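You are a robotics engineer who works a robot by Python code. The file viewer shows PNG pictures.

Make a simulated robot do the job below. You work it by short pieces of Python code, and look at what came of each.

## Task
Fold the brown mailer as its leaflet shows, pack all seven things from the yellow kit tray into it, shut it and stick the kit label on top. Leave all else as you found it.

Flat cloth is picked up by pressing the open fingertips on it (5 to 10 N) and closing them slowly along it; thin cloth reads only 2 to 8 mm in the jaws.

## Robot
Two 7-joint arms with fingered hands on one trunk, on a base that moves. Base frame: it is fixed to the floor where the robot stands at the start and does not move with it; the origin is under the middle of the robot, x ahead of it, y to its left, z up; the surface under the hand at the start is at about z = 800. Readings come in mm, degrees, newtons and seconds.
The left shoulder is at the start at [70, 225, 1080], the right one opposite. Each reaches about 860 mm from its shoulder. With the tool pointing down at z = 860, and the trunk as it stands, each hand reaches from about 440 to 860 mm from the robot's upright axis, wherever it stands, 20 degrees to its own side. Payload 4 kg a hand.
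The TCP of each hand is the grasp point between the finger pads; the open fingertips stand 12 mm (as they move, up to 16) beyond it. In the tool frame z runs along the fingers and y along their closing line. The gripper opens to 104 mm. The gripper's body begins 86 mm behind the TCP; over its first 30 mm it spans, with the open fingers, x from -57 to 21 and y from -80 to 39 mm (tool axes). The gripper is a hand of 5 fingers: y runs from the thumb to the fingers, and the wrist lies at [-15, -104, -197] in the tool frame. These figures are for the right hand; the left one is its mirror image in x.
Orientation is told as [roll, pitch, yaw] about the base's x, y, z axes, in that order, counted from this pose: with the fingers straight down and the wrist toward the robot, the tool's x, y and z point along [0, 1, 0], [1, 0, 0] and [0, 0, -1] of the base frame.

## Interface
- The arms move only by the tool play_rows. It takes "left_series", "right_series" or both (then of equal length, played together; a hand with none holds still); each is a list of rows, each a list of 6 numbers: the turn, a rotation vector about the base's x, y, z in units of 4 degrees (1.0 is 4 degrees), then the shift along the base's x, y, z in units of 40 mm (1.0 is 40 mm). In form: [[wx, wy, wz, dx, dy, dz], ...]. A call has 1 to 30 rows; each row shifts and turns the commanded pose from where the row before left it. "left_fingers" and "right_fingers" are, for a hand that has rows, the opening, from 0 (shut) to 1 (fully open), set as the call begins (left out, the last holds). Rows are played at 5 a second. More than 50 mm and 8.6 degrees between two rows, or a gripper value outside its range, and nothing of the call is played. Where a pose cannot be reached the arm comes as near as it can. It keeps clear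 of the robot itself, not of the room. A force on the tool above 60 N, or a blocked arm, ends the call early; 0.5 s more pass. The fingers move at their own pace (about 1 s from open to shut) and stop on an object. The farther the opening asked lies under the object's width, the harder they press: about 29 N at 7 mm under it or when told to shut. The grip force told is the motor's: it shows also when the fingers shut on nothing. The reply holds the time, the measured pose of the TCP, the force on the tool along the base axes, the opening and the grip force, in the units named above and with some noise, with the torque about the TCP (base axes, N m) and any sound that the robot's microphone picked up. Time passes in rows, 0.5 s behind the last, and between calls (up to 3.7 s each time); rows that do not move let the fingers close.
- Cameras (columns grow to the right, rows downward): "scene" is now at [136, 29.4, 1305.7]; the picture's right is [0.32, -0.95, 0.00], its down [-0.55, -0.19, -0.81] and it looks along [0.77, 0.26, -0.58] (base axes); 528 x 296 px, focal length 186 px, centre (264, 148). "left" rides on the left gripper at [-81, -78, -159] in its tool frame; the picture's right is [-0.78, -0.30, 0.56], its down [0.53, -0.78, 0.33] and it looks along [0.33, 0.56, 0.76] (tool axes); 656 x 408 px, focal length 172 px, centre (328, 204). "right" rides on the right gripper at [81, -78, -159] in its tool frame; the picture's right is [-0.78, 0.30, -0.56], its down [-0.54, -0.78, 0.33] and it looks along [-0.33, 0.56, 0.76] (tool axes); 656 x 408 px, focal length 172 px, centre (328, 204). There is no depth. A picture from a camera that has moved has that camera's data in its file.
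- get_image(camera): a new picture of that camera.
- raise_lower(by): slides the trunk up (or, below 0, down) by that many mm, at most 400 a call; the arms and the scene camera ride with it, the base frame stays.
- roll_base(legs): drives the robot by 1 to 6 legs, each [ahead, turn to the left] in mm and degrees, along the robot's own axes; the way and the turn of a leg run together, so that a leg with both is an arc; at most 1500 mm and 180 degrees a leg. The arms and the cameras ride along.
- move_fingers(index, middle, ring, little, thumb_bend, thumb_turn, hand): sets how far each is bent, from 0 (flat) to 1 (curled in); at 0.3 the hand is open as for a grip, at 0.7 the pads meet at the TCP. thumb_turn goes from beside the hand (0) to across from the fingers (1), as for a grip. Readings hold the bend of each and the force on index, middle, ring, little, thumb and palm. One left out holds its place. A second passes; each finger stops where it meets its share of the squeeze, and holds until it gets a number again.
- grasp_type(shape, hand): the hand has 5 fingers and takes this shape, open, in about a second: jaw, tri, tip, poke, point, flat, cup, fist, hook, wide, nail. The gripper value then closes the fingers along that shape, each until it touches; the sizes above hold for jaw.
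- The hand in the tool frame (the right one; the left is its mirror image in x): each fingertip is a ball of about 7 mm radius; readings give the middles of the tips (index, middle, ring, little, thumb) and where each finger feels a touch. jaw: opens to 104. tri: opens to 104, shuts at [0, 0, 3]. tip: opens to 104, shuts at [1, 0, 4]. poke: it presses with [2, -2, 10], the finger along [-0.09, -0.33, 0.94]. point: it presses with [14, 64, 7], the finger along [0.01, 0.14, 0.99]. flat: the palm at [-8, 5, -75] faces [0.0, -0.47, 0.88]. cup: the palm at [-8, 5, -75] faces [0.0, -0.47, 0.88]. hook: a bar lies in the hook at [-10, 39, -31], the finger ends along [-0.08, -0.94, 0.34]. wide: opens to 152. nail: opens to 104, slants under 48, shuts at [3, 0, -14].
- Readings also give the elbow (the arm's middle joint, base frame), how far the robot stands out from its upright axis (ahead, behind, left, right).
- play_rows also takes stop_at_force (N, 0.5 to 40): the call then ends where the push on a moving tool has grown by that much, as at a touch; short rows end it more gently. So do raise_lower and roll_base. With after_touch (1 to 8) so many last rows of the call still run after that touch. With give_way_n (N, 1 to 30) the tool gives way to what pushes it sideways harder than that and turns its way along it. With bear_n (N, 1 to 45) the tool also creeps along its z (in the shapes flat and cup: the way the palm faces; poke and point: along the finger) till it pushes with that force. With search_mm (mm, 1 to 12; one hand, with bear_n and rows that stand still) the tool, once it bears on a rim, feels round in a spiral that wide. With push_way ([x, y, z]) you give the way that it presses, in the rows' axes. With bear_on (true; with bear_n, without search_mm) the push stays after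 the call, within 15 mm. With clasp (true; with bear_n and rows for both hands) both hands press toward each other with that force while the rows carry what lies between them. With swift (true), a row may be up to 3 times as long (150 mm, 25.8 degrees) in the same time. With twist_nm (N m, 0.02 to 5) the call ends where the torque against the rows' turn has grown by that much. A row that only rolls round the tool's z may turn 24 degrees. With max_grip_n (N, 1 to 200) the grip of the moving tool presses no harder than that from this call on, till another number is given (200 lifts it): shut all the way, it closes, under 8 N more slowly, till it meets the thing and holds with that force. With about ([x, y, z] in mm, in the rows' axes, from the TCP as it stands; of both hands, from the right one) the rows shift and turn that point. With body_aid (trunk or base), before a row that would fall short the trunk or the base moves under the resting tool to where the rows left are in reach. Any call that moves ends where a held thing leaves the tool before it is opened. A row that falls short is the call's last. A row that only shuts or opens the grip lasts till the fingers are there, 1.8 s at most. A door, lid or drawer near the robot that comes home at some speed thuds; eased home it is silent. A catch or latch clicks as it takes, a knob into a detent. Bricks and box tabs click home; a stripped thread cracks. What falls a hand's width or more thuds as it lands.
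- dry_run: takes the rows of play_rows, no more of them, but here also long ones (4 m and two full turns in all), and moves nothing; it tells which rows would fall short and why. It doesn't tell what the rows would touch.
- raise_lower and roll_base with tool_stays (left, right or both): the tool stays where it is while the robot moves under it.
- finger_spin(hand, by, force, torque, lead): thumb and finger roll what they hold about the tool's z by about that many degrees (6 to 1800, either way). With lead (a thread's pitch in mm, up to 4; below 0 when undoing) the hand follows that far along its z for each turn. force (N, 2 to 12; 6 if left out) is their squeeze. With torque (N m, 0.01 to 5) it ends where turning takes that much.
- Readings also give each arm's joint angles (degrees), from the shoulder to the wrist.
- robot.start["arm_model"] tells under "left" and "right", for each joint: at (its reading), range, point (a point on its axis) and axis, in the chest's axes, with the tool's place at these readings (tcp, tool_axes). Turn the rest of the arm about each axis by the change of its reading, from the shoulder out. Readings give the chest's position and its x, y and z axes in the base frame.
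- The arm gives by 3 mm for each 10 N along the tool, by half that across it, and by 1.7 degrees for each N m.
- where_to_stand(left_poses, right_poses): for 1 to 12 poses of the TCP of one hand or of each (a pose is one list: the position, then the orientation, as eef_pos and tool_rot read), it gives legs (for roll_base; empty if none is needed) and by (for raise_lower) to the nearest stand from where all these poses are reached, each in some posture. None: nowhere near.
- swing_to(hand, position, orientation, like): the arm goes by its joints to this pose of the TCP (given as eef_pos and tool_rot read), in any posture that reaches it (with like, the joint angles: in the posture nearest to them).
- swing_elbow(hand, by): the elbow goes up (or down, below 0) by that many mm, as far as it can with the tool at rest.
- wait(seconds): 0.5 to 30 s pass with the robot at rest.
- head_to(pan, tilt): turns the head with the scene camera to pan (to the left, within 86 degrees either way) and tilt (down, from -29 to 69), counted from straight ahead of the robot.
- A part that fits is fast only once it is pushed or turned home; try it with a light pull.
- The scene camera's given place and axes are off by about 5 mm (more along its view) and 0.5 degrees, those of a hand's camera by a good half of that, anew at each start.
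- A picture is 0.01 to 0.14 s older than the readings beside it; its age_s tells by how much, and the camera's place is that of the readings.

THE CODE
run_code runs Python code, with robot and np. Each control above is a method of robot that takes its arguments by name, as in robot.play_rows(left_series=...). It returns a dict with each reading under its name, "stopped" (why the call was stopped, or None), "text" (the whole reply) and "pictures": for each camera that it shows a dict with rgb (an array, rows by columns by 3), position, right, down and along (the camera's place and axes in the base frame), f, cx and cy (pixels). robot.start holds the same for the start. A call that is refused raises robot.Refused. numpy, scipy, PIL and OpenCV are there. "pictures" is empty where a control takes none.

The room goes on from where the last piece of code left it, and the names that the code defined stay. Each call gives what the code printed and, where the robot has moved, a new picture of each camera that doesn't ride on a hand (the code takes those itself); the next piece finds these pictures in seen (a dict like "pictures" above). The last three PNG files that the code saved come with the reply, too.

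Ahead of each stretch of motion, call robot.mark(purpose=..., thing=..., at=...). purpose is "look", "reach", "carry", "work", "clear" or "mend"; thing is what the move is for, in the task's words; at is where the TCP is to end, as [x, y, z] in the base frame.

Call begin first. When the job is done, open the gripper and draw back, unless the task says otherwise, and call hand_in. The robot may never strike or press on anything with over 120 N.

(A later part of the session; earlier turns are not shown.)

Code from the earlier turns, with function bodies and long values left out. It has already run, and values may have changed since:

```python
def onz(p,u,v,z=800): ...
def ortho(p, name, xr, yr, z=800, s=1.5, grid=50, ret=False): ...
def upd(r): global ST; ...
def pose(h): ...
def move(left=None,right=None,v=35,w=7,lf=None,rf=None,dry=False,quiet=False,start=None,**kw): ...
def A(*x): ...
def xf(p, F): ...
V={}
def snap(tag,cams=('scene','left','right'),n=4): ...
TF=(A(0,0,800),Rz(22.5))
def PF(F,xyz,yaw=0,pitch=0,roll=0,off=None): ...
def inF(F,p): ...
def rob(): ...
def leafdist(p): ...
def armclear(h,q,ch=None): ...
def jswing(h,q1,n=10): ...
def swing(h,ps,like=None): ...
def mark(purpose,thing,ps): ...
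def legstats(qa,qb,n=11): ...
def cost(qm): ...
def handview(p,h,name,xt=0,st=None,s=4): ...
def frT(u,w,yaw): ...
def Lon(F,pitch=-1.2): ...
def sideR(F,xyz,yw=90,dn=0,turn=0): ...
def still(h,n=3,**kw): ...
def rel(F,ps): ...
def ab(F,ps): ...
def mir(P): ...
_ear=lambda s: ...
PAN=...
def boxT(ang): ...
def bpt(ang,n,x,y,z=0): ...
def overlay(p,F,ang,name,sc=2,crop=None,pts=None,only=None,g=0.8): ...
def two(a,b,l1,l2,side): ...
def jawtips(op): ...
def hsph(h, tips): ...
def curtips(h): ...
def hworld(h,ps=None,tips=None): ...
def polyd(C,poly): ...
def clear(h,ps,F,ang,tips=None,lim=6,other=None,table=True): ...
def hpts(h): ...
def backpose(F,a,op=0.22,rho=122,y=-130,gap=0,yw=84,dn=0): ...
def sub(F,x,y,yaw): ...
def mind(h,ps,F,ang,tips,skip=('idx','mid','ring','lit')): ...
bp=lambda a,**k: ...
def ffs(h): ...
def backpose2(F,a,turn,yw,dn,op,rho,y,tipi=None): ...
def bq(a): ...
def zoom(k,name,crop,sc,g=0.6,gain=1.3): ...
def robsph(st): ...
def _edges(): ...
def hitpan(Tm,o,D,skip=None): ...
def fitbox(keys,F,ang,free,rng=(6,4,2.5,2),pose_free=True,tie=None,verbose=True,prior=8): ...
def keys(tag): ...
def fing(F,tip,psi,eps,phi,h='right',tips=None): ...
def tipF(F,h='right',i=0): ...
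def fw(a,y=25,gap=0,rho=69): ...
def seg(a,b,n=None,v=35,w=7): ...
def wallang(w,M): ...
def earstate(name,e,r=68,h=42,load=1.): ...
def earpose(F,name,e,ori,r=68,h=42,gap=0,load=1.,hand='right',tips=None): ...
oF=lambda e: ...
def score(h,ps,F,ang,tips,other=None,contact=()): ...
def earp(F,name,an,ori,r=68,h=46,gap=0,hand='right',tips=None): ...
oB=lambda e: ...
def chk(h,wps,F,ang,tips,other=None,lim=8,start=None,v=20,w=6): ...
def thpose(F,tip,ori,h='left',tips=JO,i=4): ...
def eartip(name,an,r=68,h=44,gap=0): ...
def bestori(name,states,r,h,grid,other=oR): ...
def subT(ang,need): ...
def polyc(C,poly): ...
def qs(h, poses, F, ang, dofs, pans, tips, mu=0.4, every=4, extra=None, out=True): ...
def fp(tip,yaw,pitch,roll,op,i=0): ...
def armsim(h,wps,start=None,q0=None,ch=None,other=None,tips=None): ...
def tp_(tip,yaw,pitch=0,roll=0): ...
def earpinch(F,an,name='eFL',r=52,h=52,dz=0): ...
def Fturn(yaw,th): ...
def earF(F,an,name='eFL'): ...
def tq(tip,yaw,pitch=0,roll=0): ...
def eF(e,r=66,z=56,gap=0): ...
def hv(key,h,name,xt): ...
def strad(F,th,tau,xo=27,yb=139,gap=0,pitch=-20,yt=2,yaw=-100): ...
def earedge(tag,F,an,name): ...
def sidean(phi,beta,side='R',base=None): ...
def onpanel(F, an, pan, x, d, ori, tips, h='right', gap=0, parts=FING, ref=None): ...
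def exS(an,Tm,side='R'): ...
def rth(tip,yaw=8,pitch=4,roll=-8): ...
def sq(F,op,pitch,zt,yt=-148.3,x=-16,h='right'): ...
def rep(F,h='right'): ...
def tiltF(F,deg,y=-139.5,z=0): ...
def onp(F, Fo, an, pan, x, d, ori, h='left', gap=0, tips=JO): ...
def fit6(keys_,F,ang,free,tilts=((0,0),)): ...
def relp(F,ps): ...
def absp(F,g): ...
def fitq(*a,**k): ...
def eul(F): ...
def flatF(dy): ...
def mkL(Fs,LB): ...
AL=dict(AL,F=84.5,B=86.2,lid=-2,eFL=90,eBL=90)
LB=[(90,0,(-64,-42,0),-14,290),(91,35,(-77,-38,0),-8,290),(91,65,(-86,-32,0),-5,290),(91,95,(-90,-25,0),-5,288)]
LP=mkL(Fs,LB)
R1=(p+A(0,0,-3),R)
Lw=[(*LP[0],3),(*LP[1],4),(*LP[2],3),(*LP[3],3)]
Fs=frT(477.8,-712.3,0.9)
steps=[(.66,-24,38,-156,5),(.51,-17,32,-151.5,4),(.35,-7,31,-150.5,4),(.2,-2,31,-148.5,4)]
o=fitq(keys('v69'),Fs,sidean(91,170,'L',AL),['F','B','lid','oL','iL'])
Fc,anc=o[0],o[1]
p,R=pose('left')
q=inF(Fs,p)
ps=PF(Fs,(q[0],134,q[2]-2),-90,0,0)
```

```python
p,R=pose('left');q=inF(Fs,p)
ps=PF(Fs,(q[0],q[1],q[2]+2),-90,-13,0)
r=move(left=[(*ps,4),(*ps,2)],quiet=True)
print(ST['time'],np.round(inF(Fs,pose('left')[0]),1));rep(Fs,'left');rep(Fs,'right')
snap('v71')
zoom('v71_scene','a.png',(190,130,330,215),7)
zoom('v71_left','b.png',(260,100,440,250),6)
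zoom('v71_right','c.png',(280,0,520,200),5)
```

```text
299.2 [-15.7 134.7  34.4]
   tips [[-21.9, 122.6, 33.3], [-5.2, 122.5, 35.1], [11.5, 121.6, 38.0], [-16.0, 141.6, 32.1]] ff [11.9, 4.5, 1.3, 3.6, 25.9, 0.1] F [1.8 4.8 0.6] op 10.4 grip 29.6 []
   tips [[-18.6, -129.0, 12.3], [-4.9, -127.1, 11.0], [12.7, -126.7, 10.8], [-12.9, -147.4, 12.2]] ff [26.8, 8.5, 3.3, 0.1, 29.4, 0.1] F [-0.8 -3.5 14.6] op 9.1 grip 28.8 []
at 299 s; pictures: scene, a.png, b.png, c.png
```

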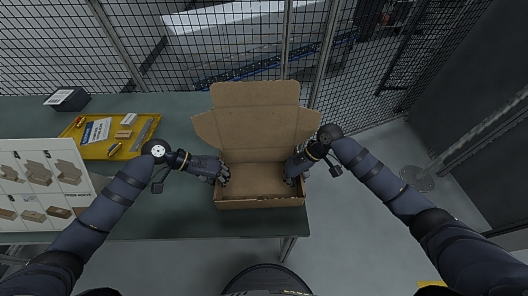

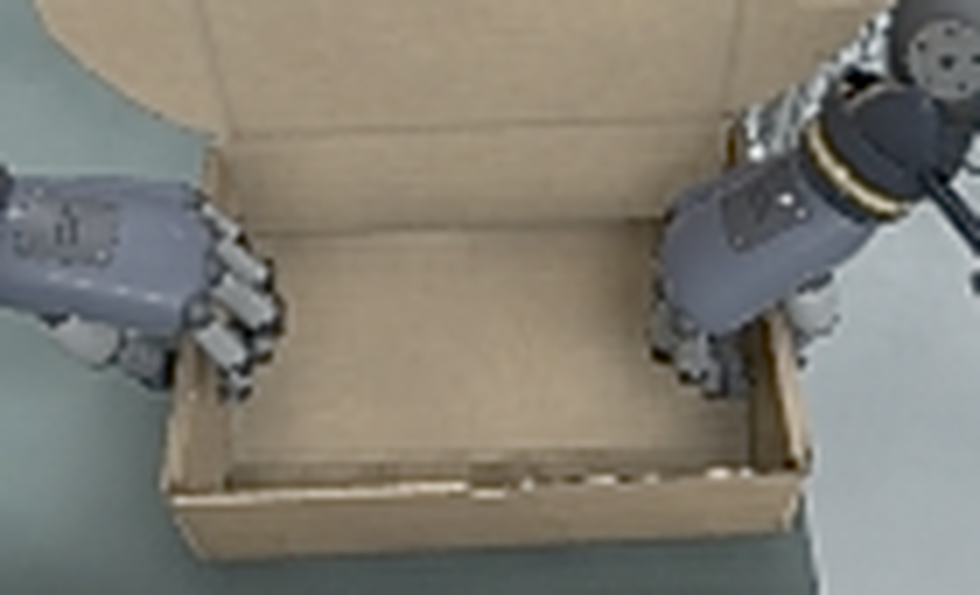

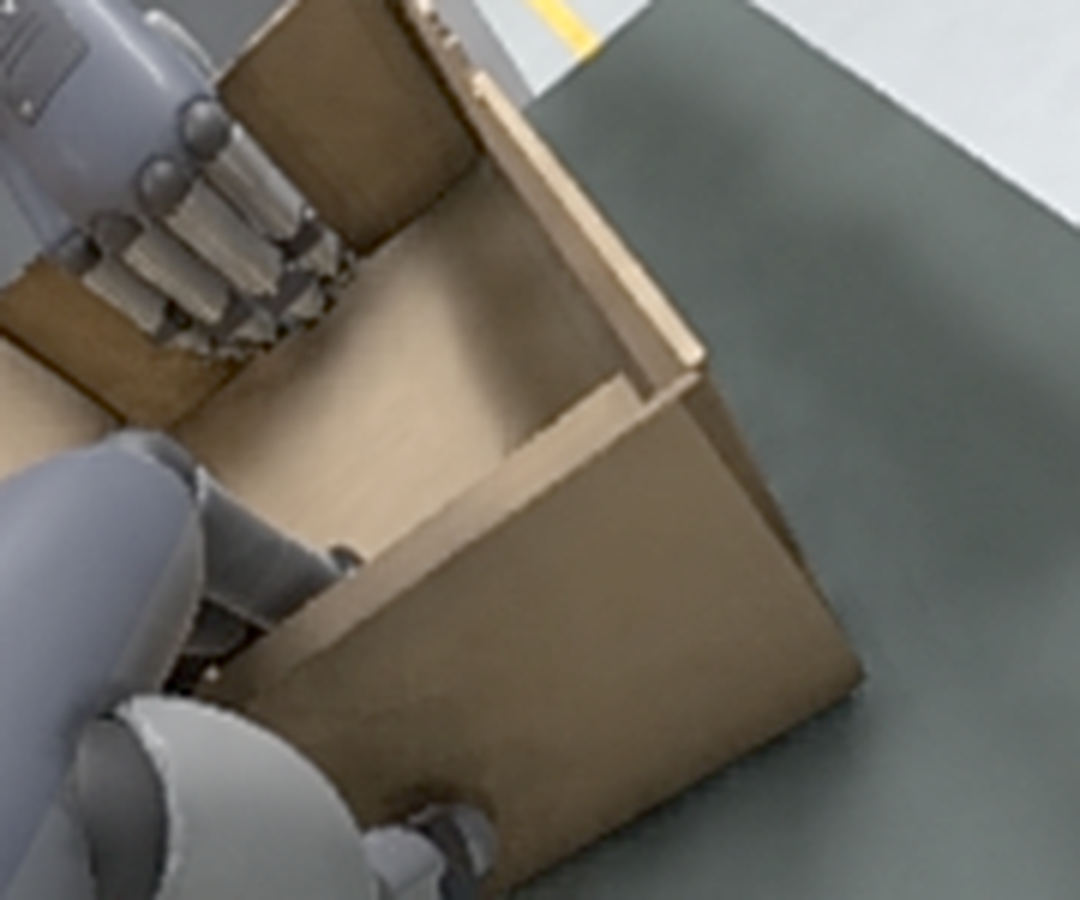

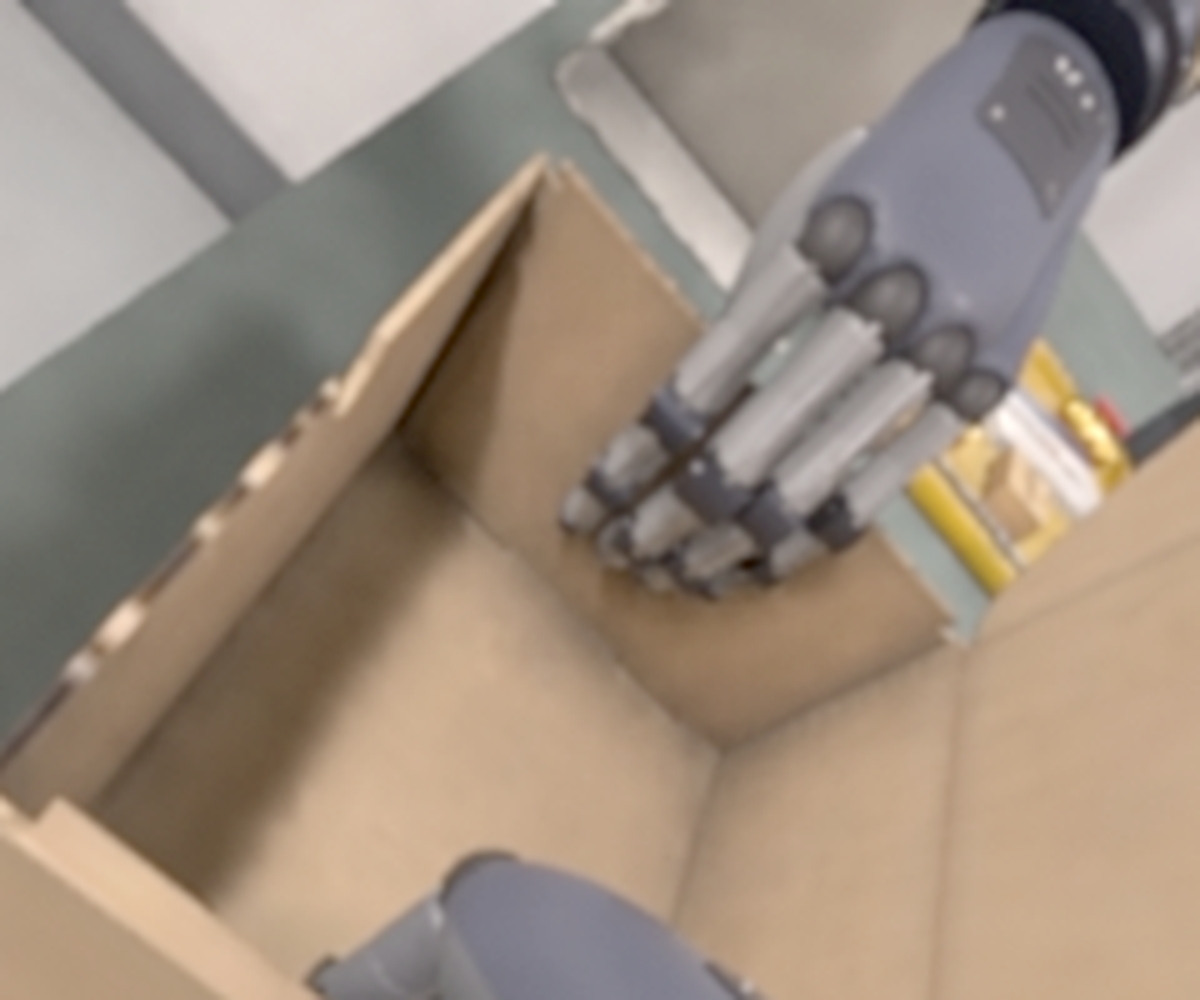

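```python
p,R=pose('left');q=inF(Fs,p)
mark('work','left inner wall of the mailer: press its top down so the tabs click',PF(Fs,(q[0],134,12),-90,-10,0))
ps=PF(Fs,(q[0],q[1]+0.5,q[2]-10),-90,-10,0)
r=move(left=[(*ps,4)],max_grip_n=7,quiet=True)
print(ST['time'],np.round(inF(Fs,pose('left')[0]),1));rep(Fs,'left')
r=still('left',9,bear_n=32,push_way=[0,0,-1])
print(ST['time'],np.round(inF(Fs,pose('left')[0]),1));rep(Fs,'left');rep(Fs,'right')
snap('v72')
zoom('v72_scene','a.png',(190,130,330,215),7)
zoom('v72_left','b.png',(260,100,440,250),6)
zoom('v72_right','c.png',(280,0,520,200),5)
```

```text
300.4 [-16.6 134.6  28.9]
   tips [[-23.9, 123.3, 28.3], [-5.8, 122.3, 29.8], [10.6, 122.8, 30.6], [-16.0, 142.8, 25.9]] ff [2.4, 1.0, 0.1, 0.9, 7.3, 0.0] F [-0.9  2.4  7.7] op 13.3 grip 8.1 ['heard: click, click']
t 302.3 stopped: None
left pos [648.5, -358.8, 812.6] rot [1.5, -9.8, -67.2] F [-3.2, 3.3, 31.8] T [0.85, -0.04, -0.35] open 13.6 grip 7.3 ff [1.7, 0.0, 0.0, 11.0, 24.5, 0.3] elb [298.4, -204.2, 965.3]
  >> left_mean force: [-1.76, 2.25, 20.32]
  >> left_touch: [[-6.0, 4.9, 1.7], -, -, [48.8, 15.6, -69.3], [-3.1, -10.0, 7.6]]
  >> right_mean force: [3.44, -1.57, 13.83]
  >> right_touch: [[4.4, 4.3, 5.2], [-11.3, 1.5, 2.1], [-27.3, 0.8, 0.7], -, [-1.0, -7.2, 2.3]]
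  >> left joints allow a turn about the tool's z of: [150.0, -140.0]
302.3 [-13.9 132.9  12.6]
   tips [[-20.0, 121.5, 11.0], [-2.5, 119.5, 12.7], [13.3, 121.0, 14.7], [-13.7, 143.1, 9.5]] ff [1.7, 0.0, 0.0, 11.0, 24.5, 0.3] F [-1.6  4.3 31.8] op 13.6 grip 7.3 []
   tips [[-18.2, -129.3, 10.9], [-4.1, -127.0, 10.2], [12.5, -126.8, 11.2], [-13.2, -147.5, 12.4]] ff [33.0, 4.6, 2.3, 0.1, 26.9, 0.0] F [ 4.3 -2.5 13.1] op 9.0 grip 29.0 []
at 302 s; pictures: scene, a.png, b.png, c.png
```

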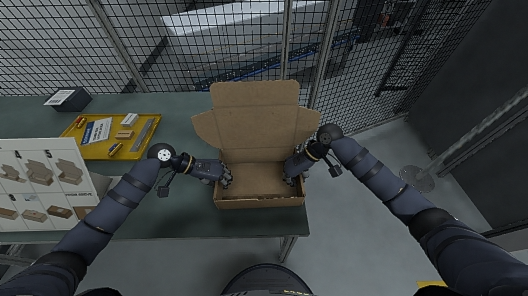

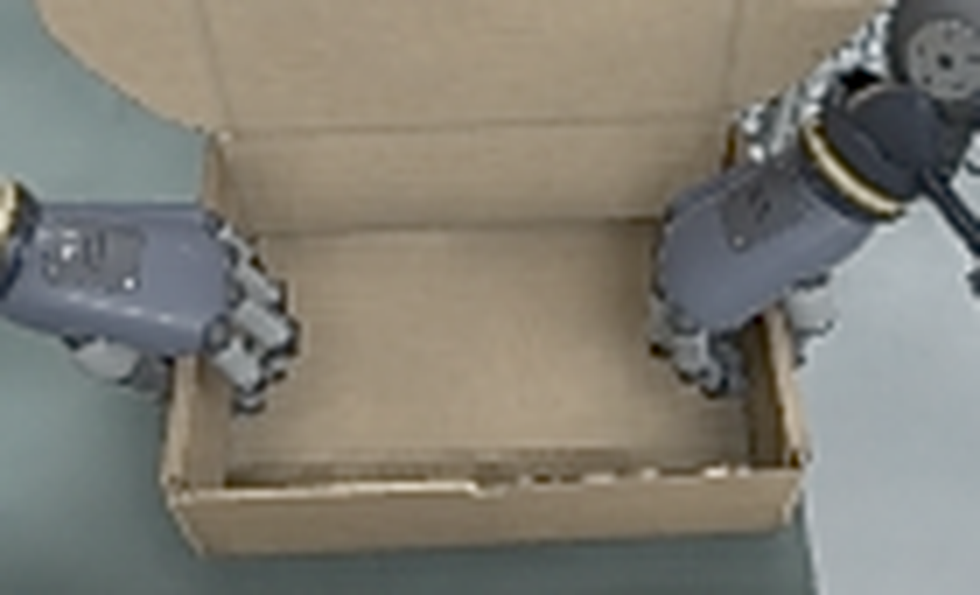

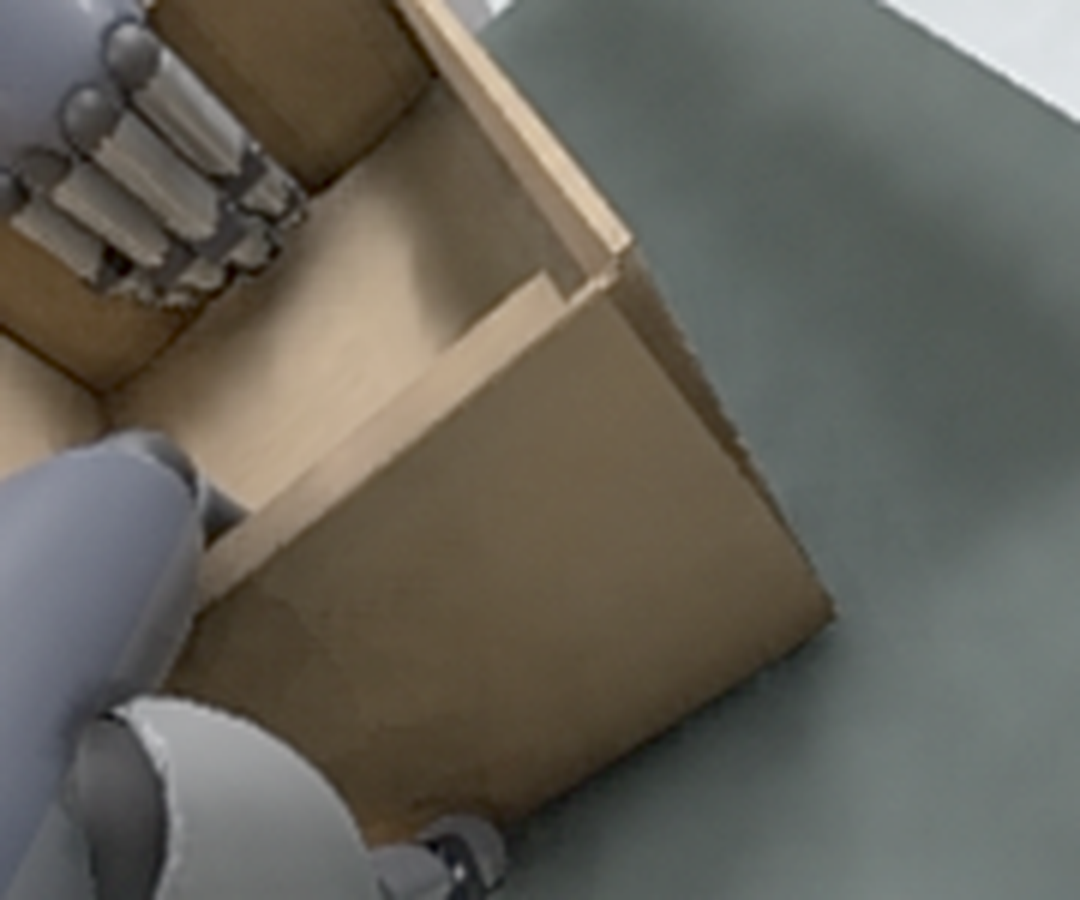

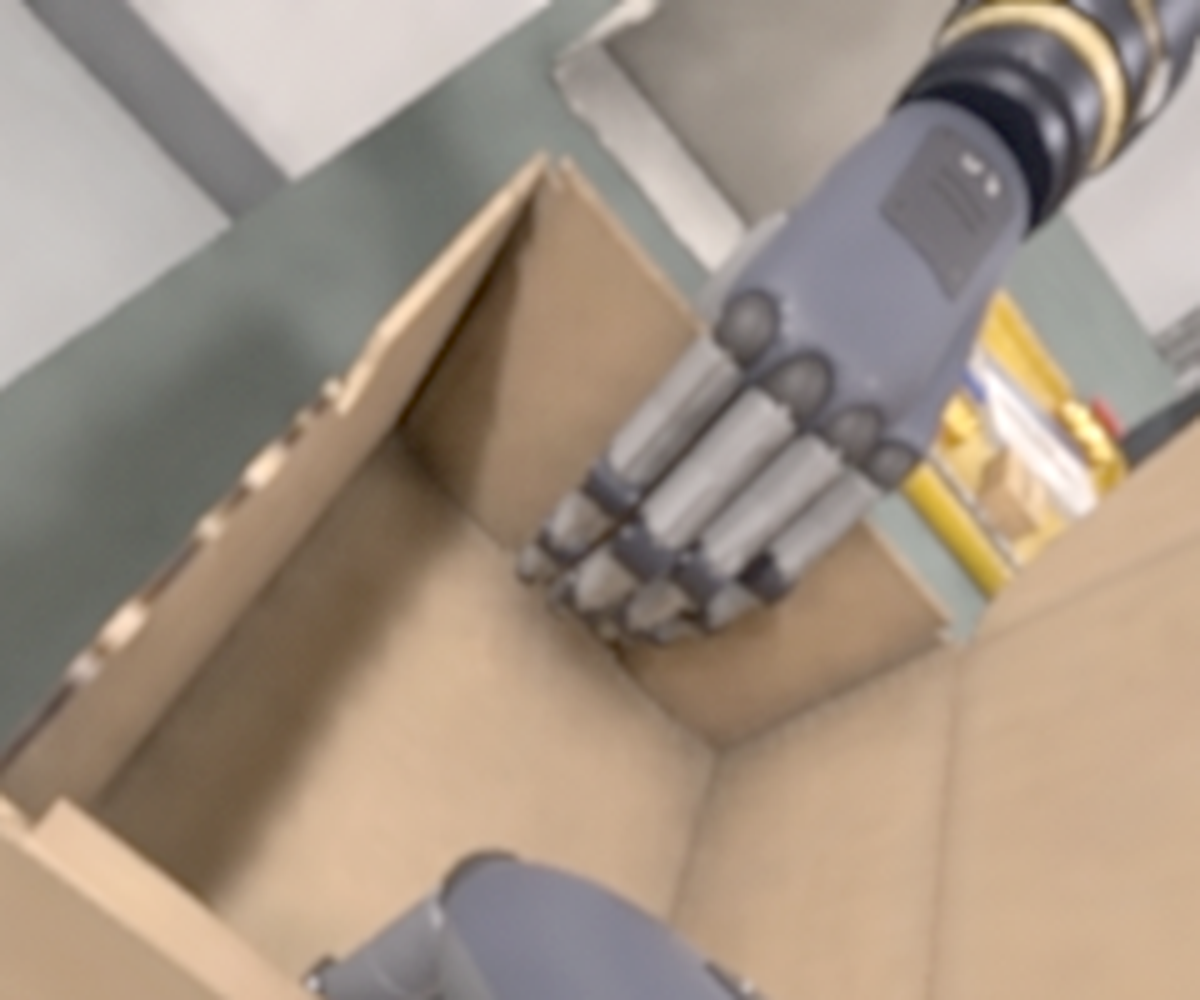

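```python
print(list(V.keys())[:24])
for k in ['v0c_left','v1c_left','v1c_right','v3c_left','v3c_right','v4_scene']:
    if k in V: print(k,np.round(inF(TF,np.array(V[k]['position']))))
ortho(xf(V['v1c_left'],TF),'a.png',(560,1000),(-280,340),z=5,s=2,grid=50)
ortho(xf(V['v1c_right'],TF),'b.png',(560,1000),(-280,340),z=5,s=2,grid=50)
ortho(xf(V['v0c_left'],TF),'c.png',(560,1000),(-280,340),z=5,s=2,grid=50)
```

```text
['v3_scene', 'v3_left', 'v3_right', 'v3c_left', 'v3c_right', 'v3c_scene', 'v1c_left', 'v1c_right', 'v0c_left', 'v0c_right', 'v0c_scene', 'v1c_scene', 'v4_scene', 'v4_left', 'v4_right', 'v5_scene', 'v5_left', 'v5_right', 'v6_scene', 'v6_left', 'v6_right', 'v7_scene', 'v7_left', 'v7_right']
v0c_left [472. 385. 328.]
v1c_left [424.  76. 514.]
v1c_right [ 246. -353.  512.]
v3c_left [ 448. -350.  513.]
v3c_right [ 404. -811.  512.]
v4_scene [ 156. -730.  653.]
at 302 s; pictures: a.png, b.png, c.png
```

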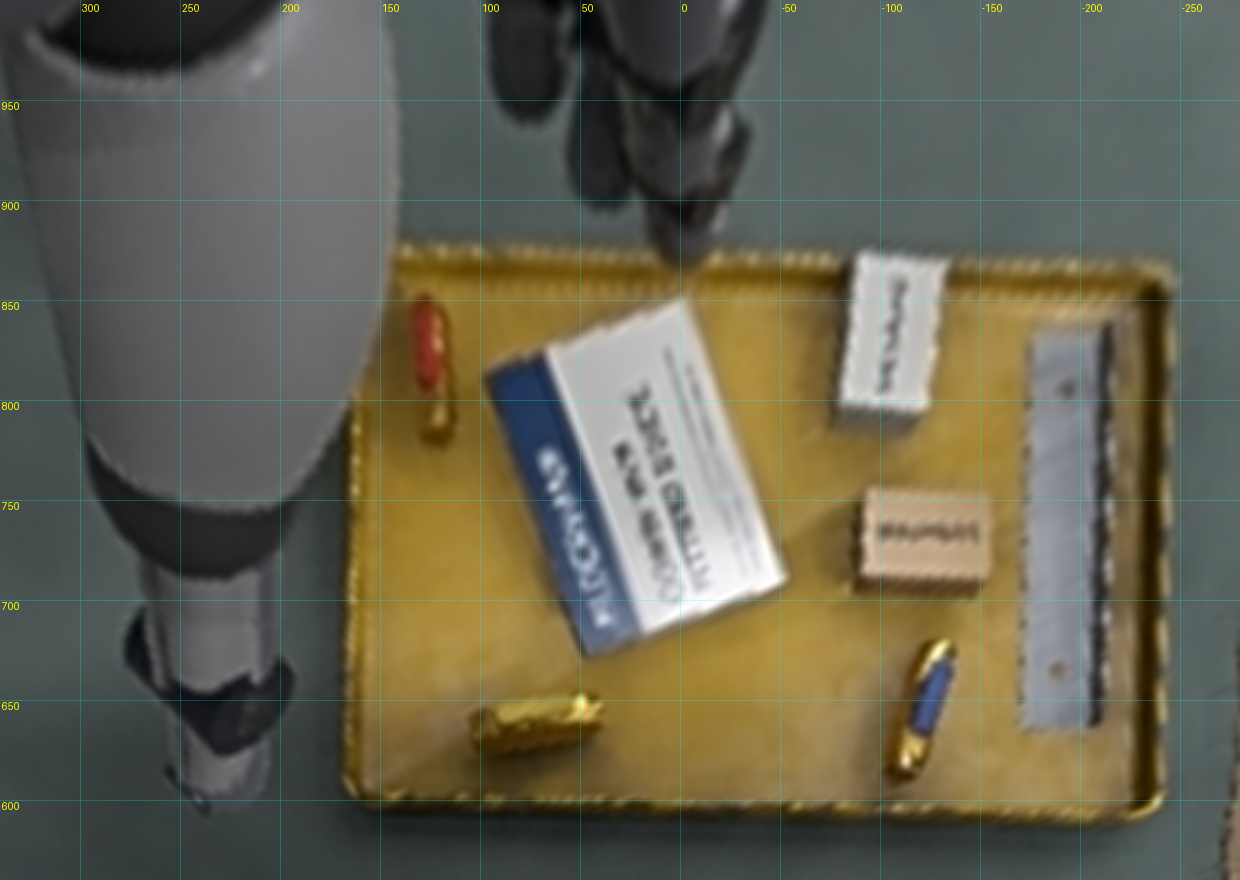

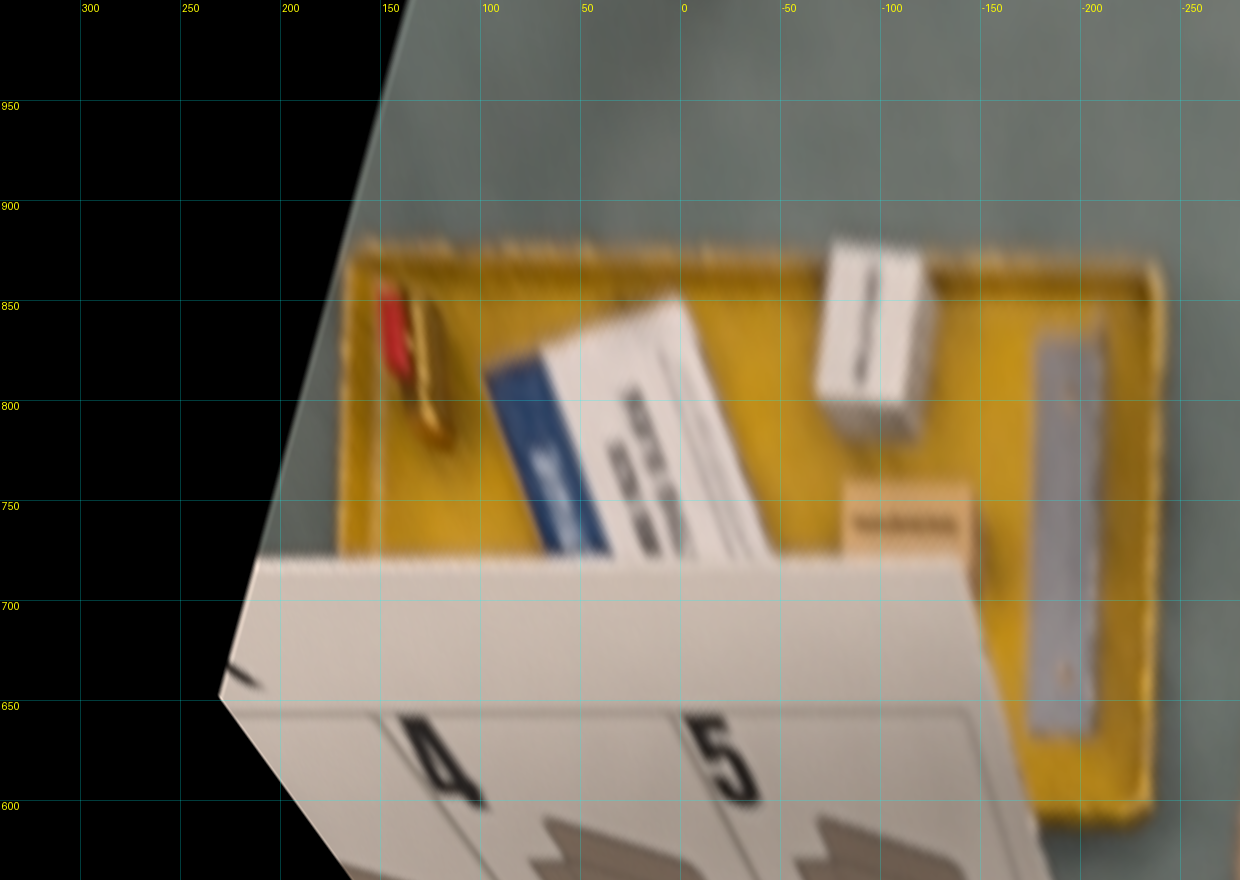

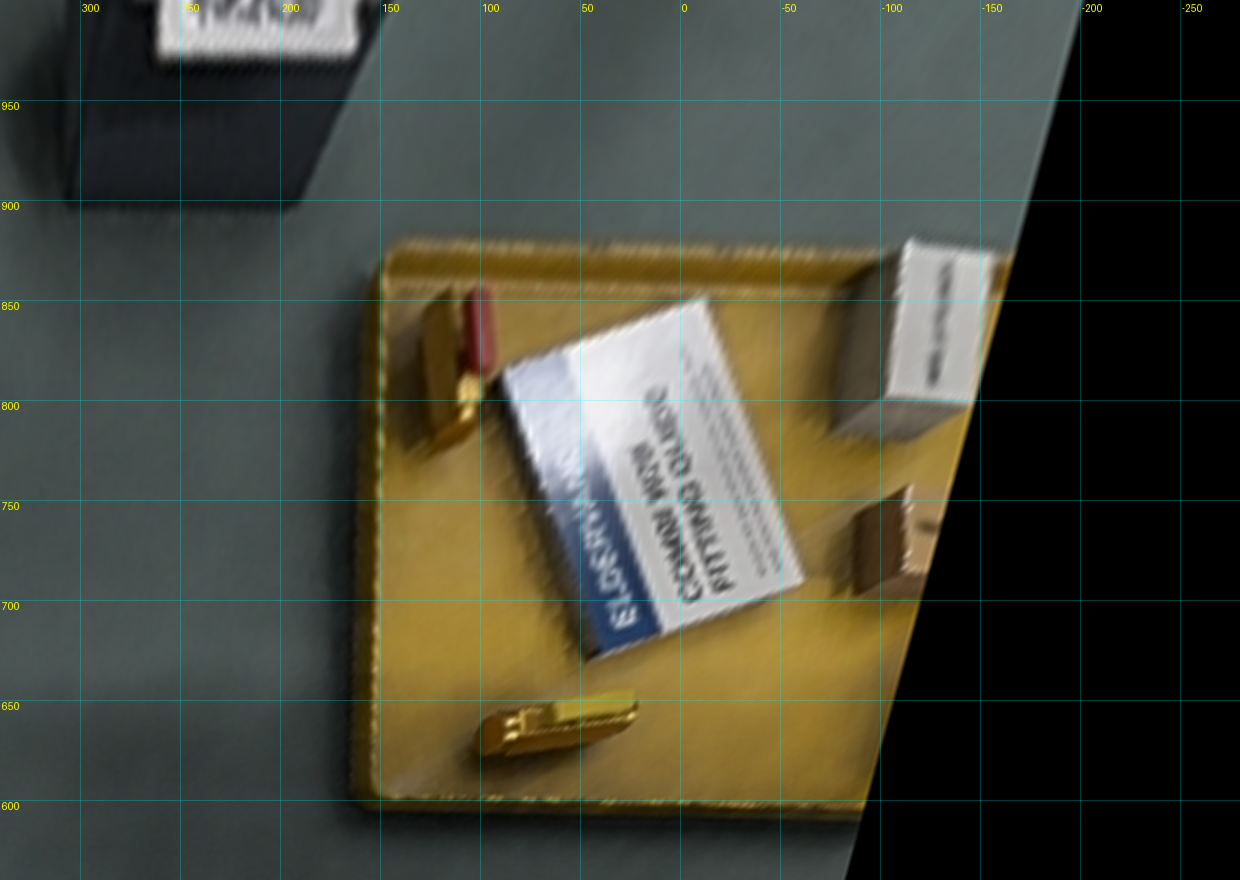

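```python
CC={k:inF(TF,np.array(V[v]['position'])) for k,v in dict(a='v1c_left',b='v1c_right',c='v0c_left').items()}
def tri2(obs,CC=CC,u1=1000,w1=340,s=2,z=5):
    M=np.zeros((3,3));b=np.zeros(3);L=[]
    for k,(c,r) in obs.items():
        P=A(u1-r/s,w1-c/s,z);d=P-CC[k];d/=np.linalg.norm(d);N=np.eye(3)-np.outer(d,d);M+=N;b+=N@P;L.append((N,P))
    X=np.linalg.solve(M,b);return np.round(X,1),[round(float(np.linalg.norm(N@(X-P))),1) for N,P in L]
for n,o in [('w nl',dict(a=(838,402),b=(815,398),c=(887,396))),('w nr',dict(a=(930,410),b=(905,404),c=(977,404))),('w fl',dict(a=(858,252),b=(833,240),c=(907,238))),('w fr',dict(a=(948,260),b=(922,248),c=(995,252))),
 ('bk1',dict(a=(487,374),b=(483,373),c=(502,370))),('bk2',dict(a=(686,298),b=(682,292),c=(706,296))),('bk3',dict(a=(788,578),c=(804,580))),('bk4',dict(a=(588,657),c=(598,657))),
 ('br fl',dict(a=(866,487),b=(845,481),c=(911,485))),('br fr',dict(a=(990,489),b=(972,484))),('br nl',dict(a=(864,577),c=(905,570))),
 ('red far',dict(a=(425,297),b=(385,281),c=(479,287))),('red near',dict(a=(431,388),b=(401,377),c=(483,373))),('yel l',dict(a=(495,716),c=(555,712))),('yel r',dict(a=(590,705),c=(637,700))),
 ('pl fl',dict(a=(1030,335),b=(1035,340))),('pl nl',dict(a=(1021,727),b=(1028,733))),('pl fr',dict(a=(1112,325),b=(1100,318))),('pl nr',dict(a=(1103,724),b=(1096,720)))]:
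    print(n,tri2(o))
ortho(xf(V['v3c_left'],TF),'a.png',(560,1000),(-280,340),z=5,s=2,grid=50)
ortho(xf(V['v68_scene'],TF),'b.png',(560,1100),(-280,400),z=5,s=1.7,grid=50)
zoom('v65_left','c.png',(330,100,656,408),3)
```

```text
w nl (array([784.5, -75.5,  22.1]), [2.5, 1.8, 1.5])
w nr (array([ 781.3, -119.5,   21.7]), [1.8, 1.2, 1.1])
w fl (array([858.5, -85. ,  22.4]), [1.6, 0.9, 1.0])
w fr (array([ 854. , -128.3,   22.2]), [1.6, 0.8, 1.4])
bk1 (array([808.6,  95.1,  10.3]), [1.2, 1.0, 0.9])
bk2 (array([845.6,  -4.2,  11.3]), [2.2, 1.4, 1.4])
bk3 (array([705.6, -52.1,  12.5]), [1.0, 1.0])
bk4 (array([668.7,  46.3,  10.1]), [0.3, 0.3])
br fl (array([744.5, -89.6,  20.7]), [2.5, 1.2, 1.6])
br fr (array([ 748.4, -150.2,   15.1]), [0.5, 0.5])
br nl (array([702.1, -86.4,  21.9]), [0.1, 0.1])
red far (array([828.4, 123.2,  30.5]), [2.1, 0.8, 1.8])
red near (array([788.6, 120.3,  27.3]), [2.1, 1.9, 1.5])
yel l (array([629. ,  91.5,  34.3]), [0.5, 0.5])
yel r (array([637.8,  46.4,  27.1]), [0.0, 0.0])
pl fl (array([ 834.6, -176.4,    1.6]), [0.5, 0.5])
pl nl (array([ 637.8, -172.4,    0.3]), [0.6, 0.6])
pl fr (array([ 832. , -212. ,   12.3]), [0.3, 0.3])
pl nr (array([ 636.4, -209.2,    9.3]), [0.2, 0.2])
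at 302 s; pictures: a.png, b.png, c.png
```

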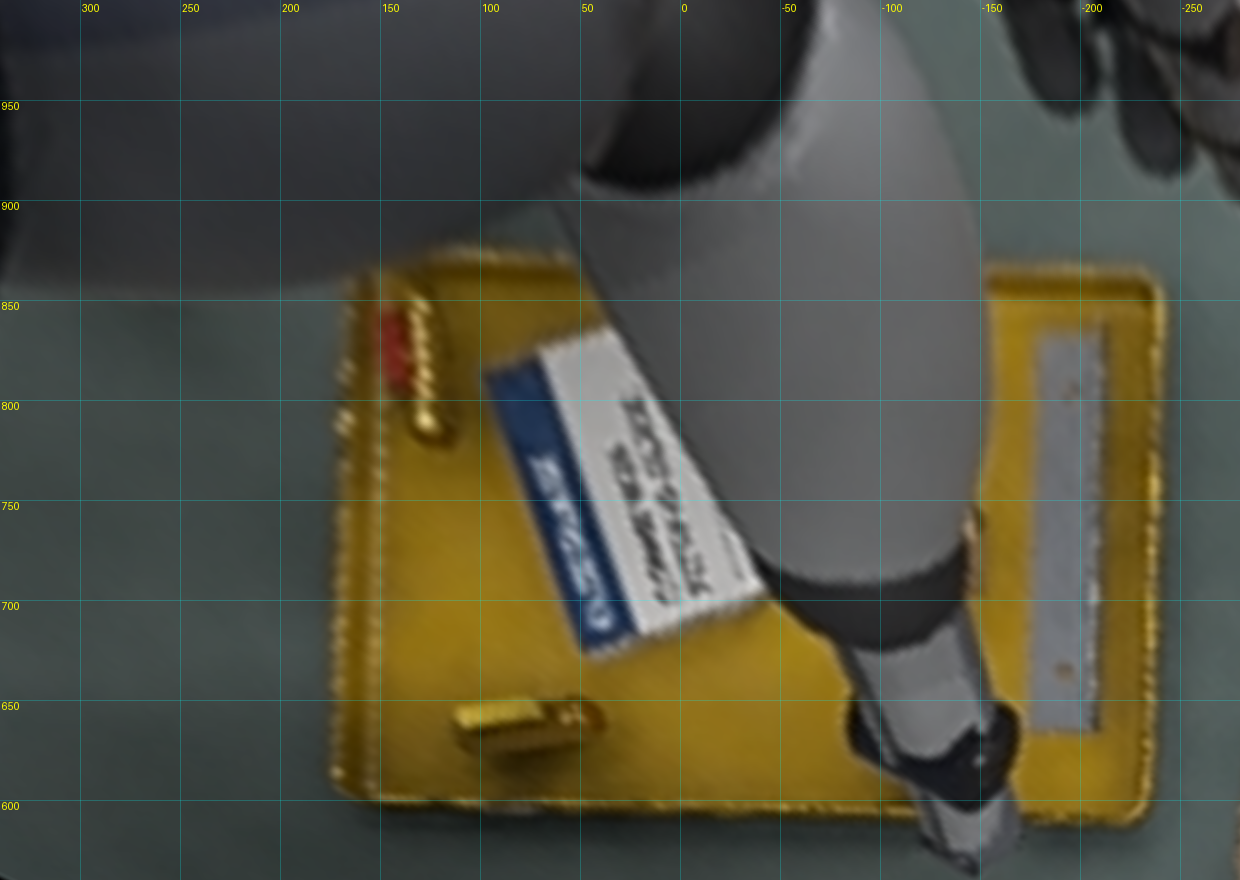

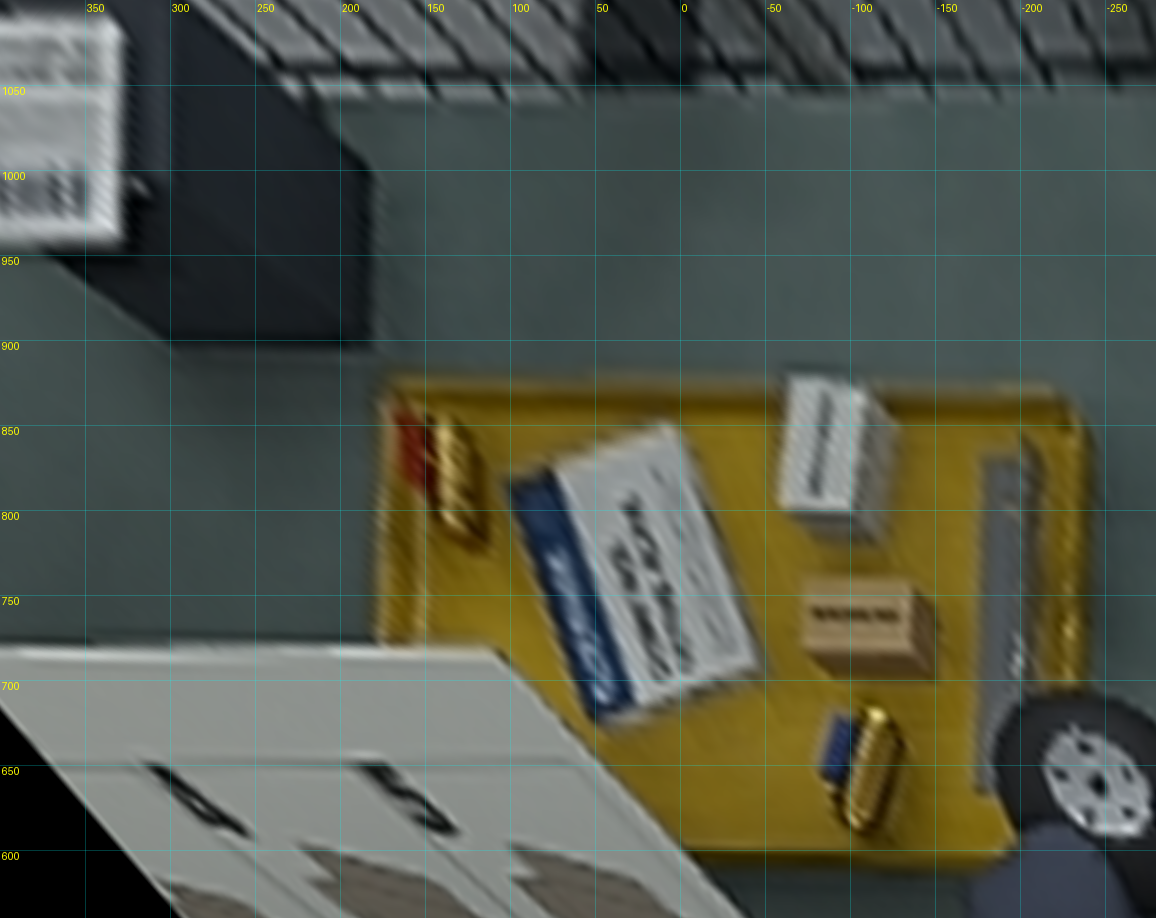

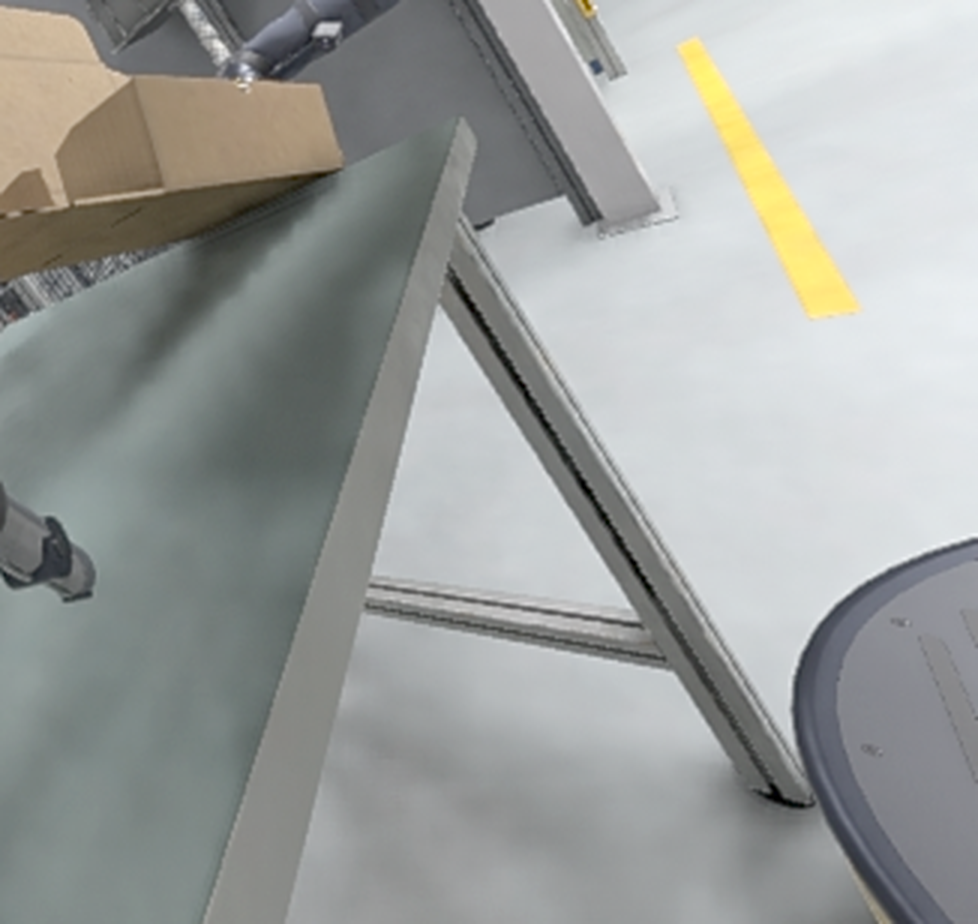

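```python
for k in ['lid','dL','T','F','B']: print(k,PAN[k])
print(ST['left_joint angles'],ST['right_joint angles'])
zoom('v62_right','a.png',(0,0,260,300),4)
zoom('v69_left','b.png',(456,60,656,408),3)
zoom('v72_scene','c.png',(328,0,528,296),4)
```

```text
lid ('B', (175, 0), (0, -1), [(175, -127), (353, -127), (353, 127), (175, 127)])
dL ('lid', (0, 127), (1, 0), [(177, 127), (180, 141), (194, 162), (219, 183), (255, 201), (320, 201), (346, 127)])
T ('lid', (353, 0), (0, -1), [(353, -123), (415, -122), (426, -116), (431, -104), (431, 104), (426, 116), (415, 122), (353, 123)])
F ('base', (-91, 0), (0, 1), [(-175, -135), (-91, -135), (-91, 135), (-175, 135)])
B ('base', (91, 0), (0, -1), [(91, -135), (175, -135), (175, 135), (91, 135)])
[16.4, 39.1, -26.5, 101.3, 83.3, -74.0, -64.7] [33.1, 29.5, -43.2, 96.9, 69.3, -87.8, -52.0]
at 302 s; pictures: a.png, b.png, c.png
```

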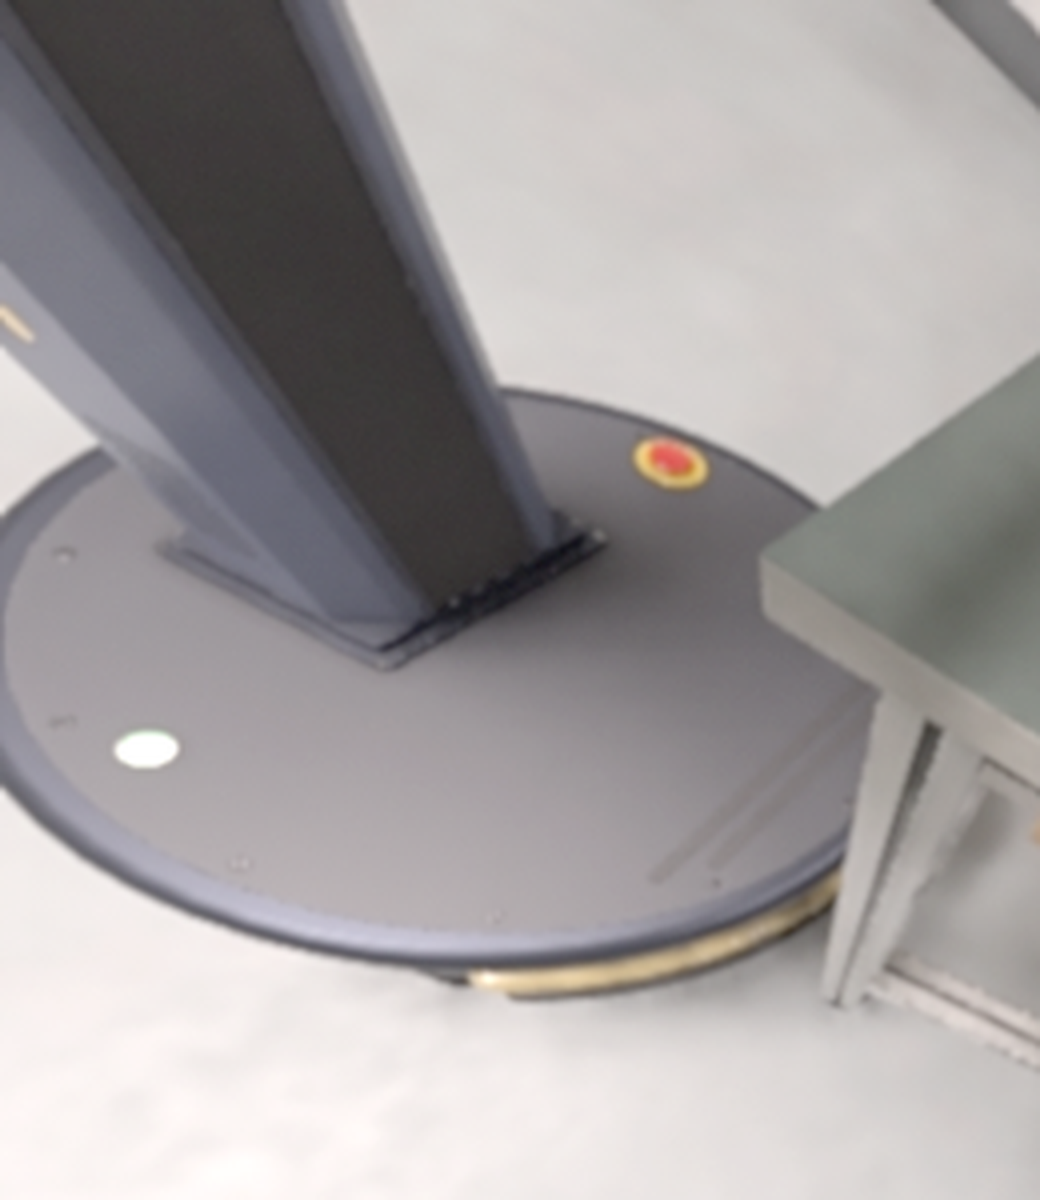

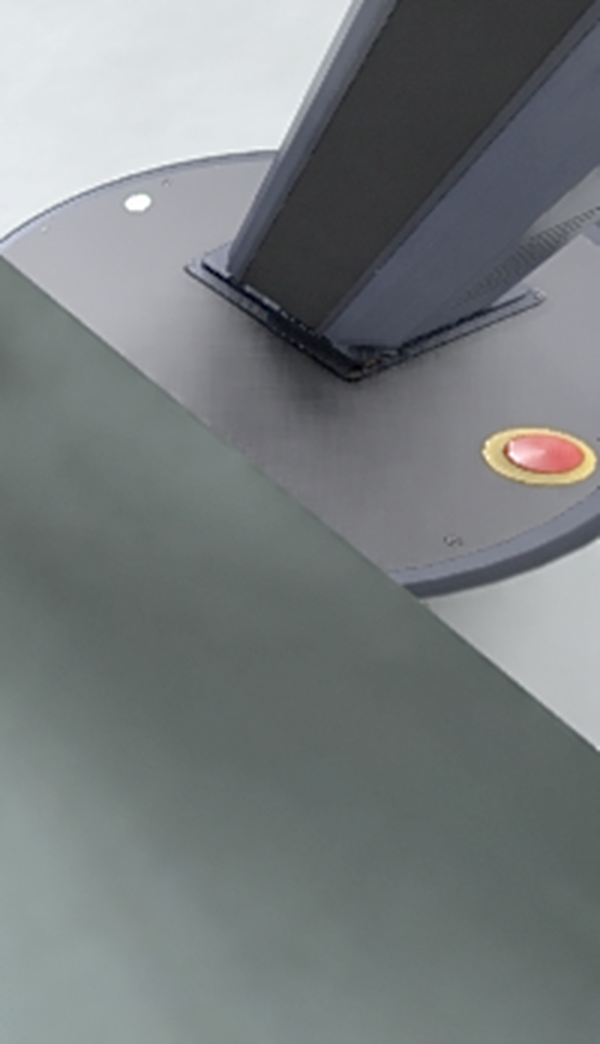

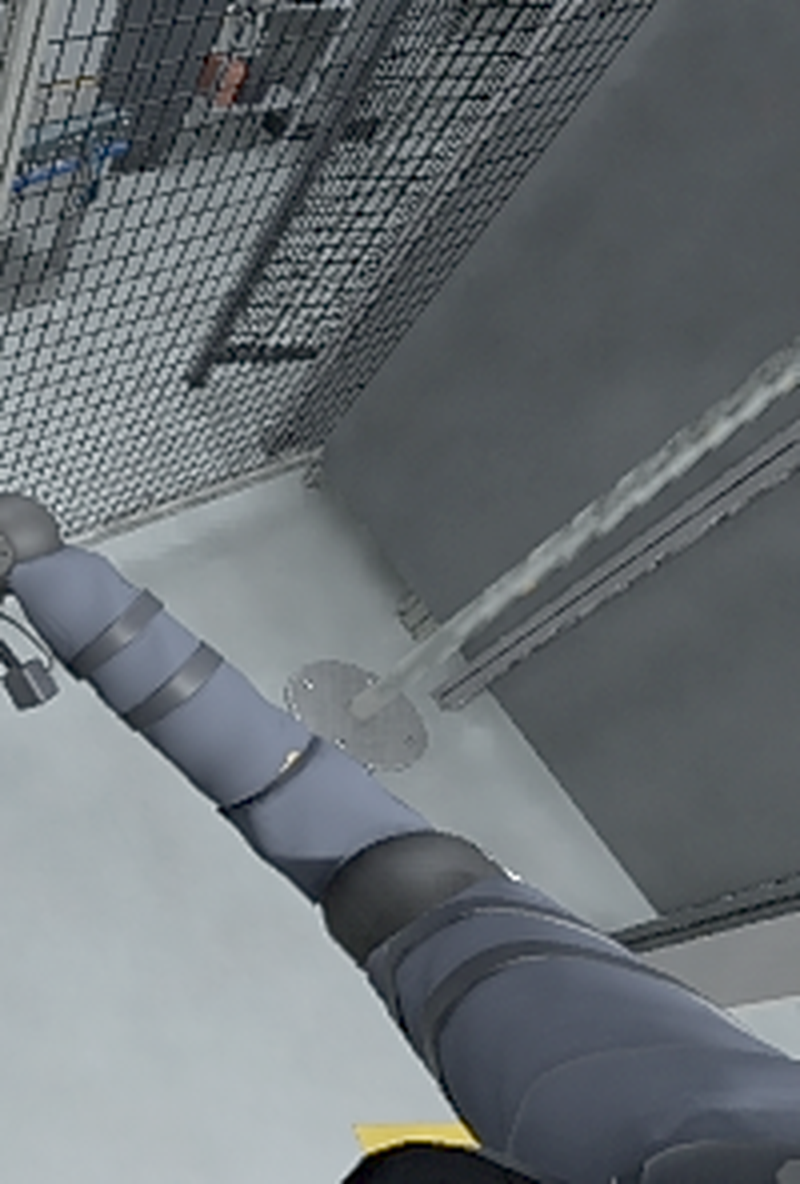

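```python
print('pole',np.round(inF(TF,onz(V['v72_scene'],417,179,0))))
for z in (200,260,320):
    P=[inF(TF,onz(V['v62_right'],u/4,v/4,z)) for u,v in [(160,545),(385,668),(607,540),(500,390),(0,520),(0,750),(450,962),(830,850)]]
    print(z,[np.round(p[:2]-A(30,-730.5)).tolist() for p in P[:3]],[round(np.linalg.norm(p[:2]-A(30,-730.5))) for p in P[3:]])
low=[(k,np.round(inF(TF,np.array(V[k]['position'])))) for k in V if np.array(V[k]['position'])[2]<900]
print(low)
if low: zoom(low[0][0],'a.png',(0,0,656,408),2)
zoom('v0c_scene','b.png',(0,0,528,296),2)
zoom('v1c_right','c.png',(0,0,656,408),2)
```

```text
pole [  912. -2028.  -800.]
200 [[-226.0, -67.0], [-87.0, -71.0], [-83.0, 123.0]] [303, 294, 270, 253, 242]
260 [[-182.0, -80.0], [-53.0, -84.0], [-50.0, 95.0]] [248, 254, 251, 262, 253]
320 [[-137.0, -94.0], [-19.0, -97.0], [-16.0, 67.0]] [192, 217, 237, 272, 266]
[('v8_right', array([  681., -1107.,    99.])), ('v9_right', array([  582., -1210.,    92.])), ('v11_right', array([  722., -1090.,    87.])), ('v17_left', array([ 193., -684.,   89.])), ('v18_left', array([ 194., -684.,   89.])), ('v19_left', array([ 194., -684.,   89.])), ('v55_right', array([  259., -1157.,   -65.])), ('v65_right', array([  400., -1028.,    97.]))]
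at 302 s; pictures: a.png, b.png, c.png
```

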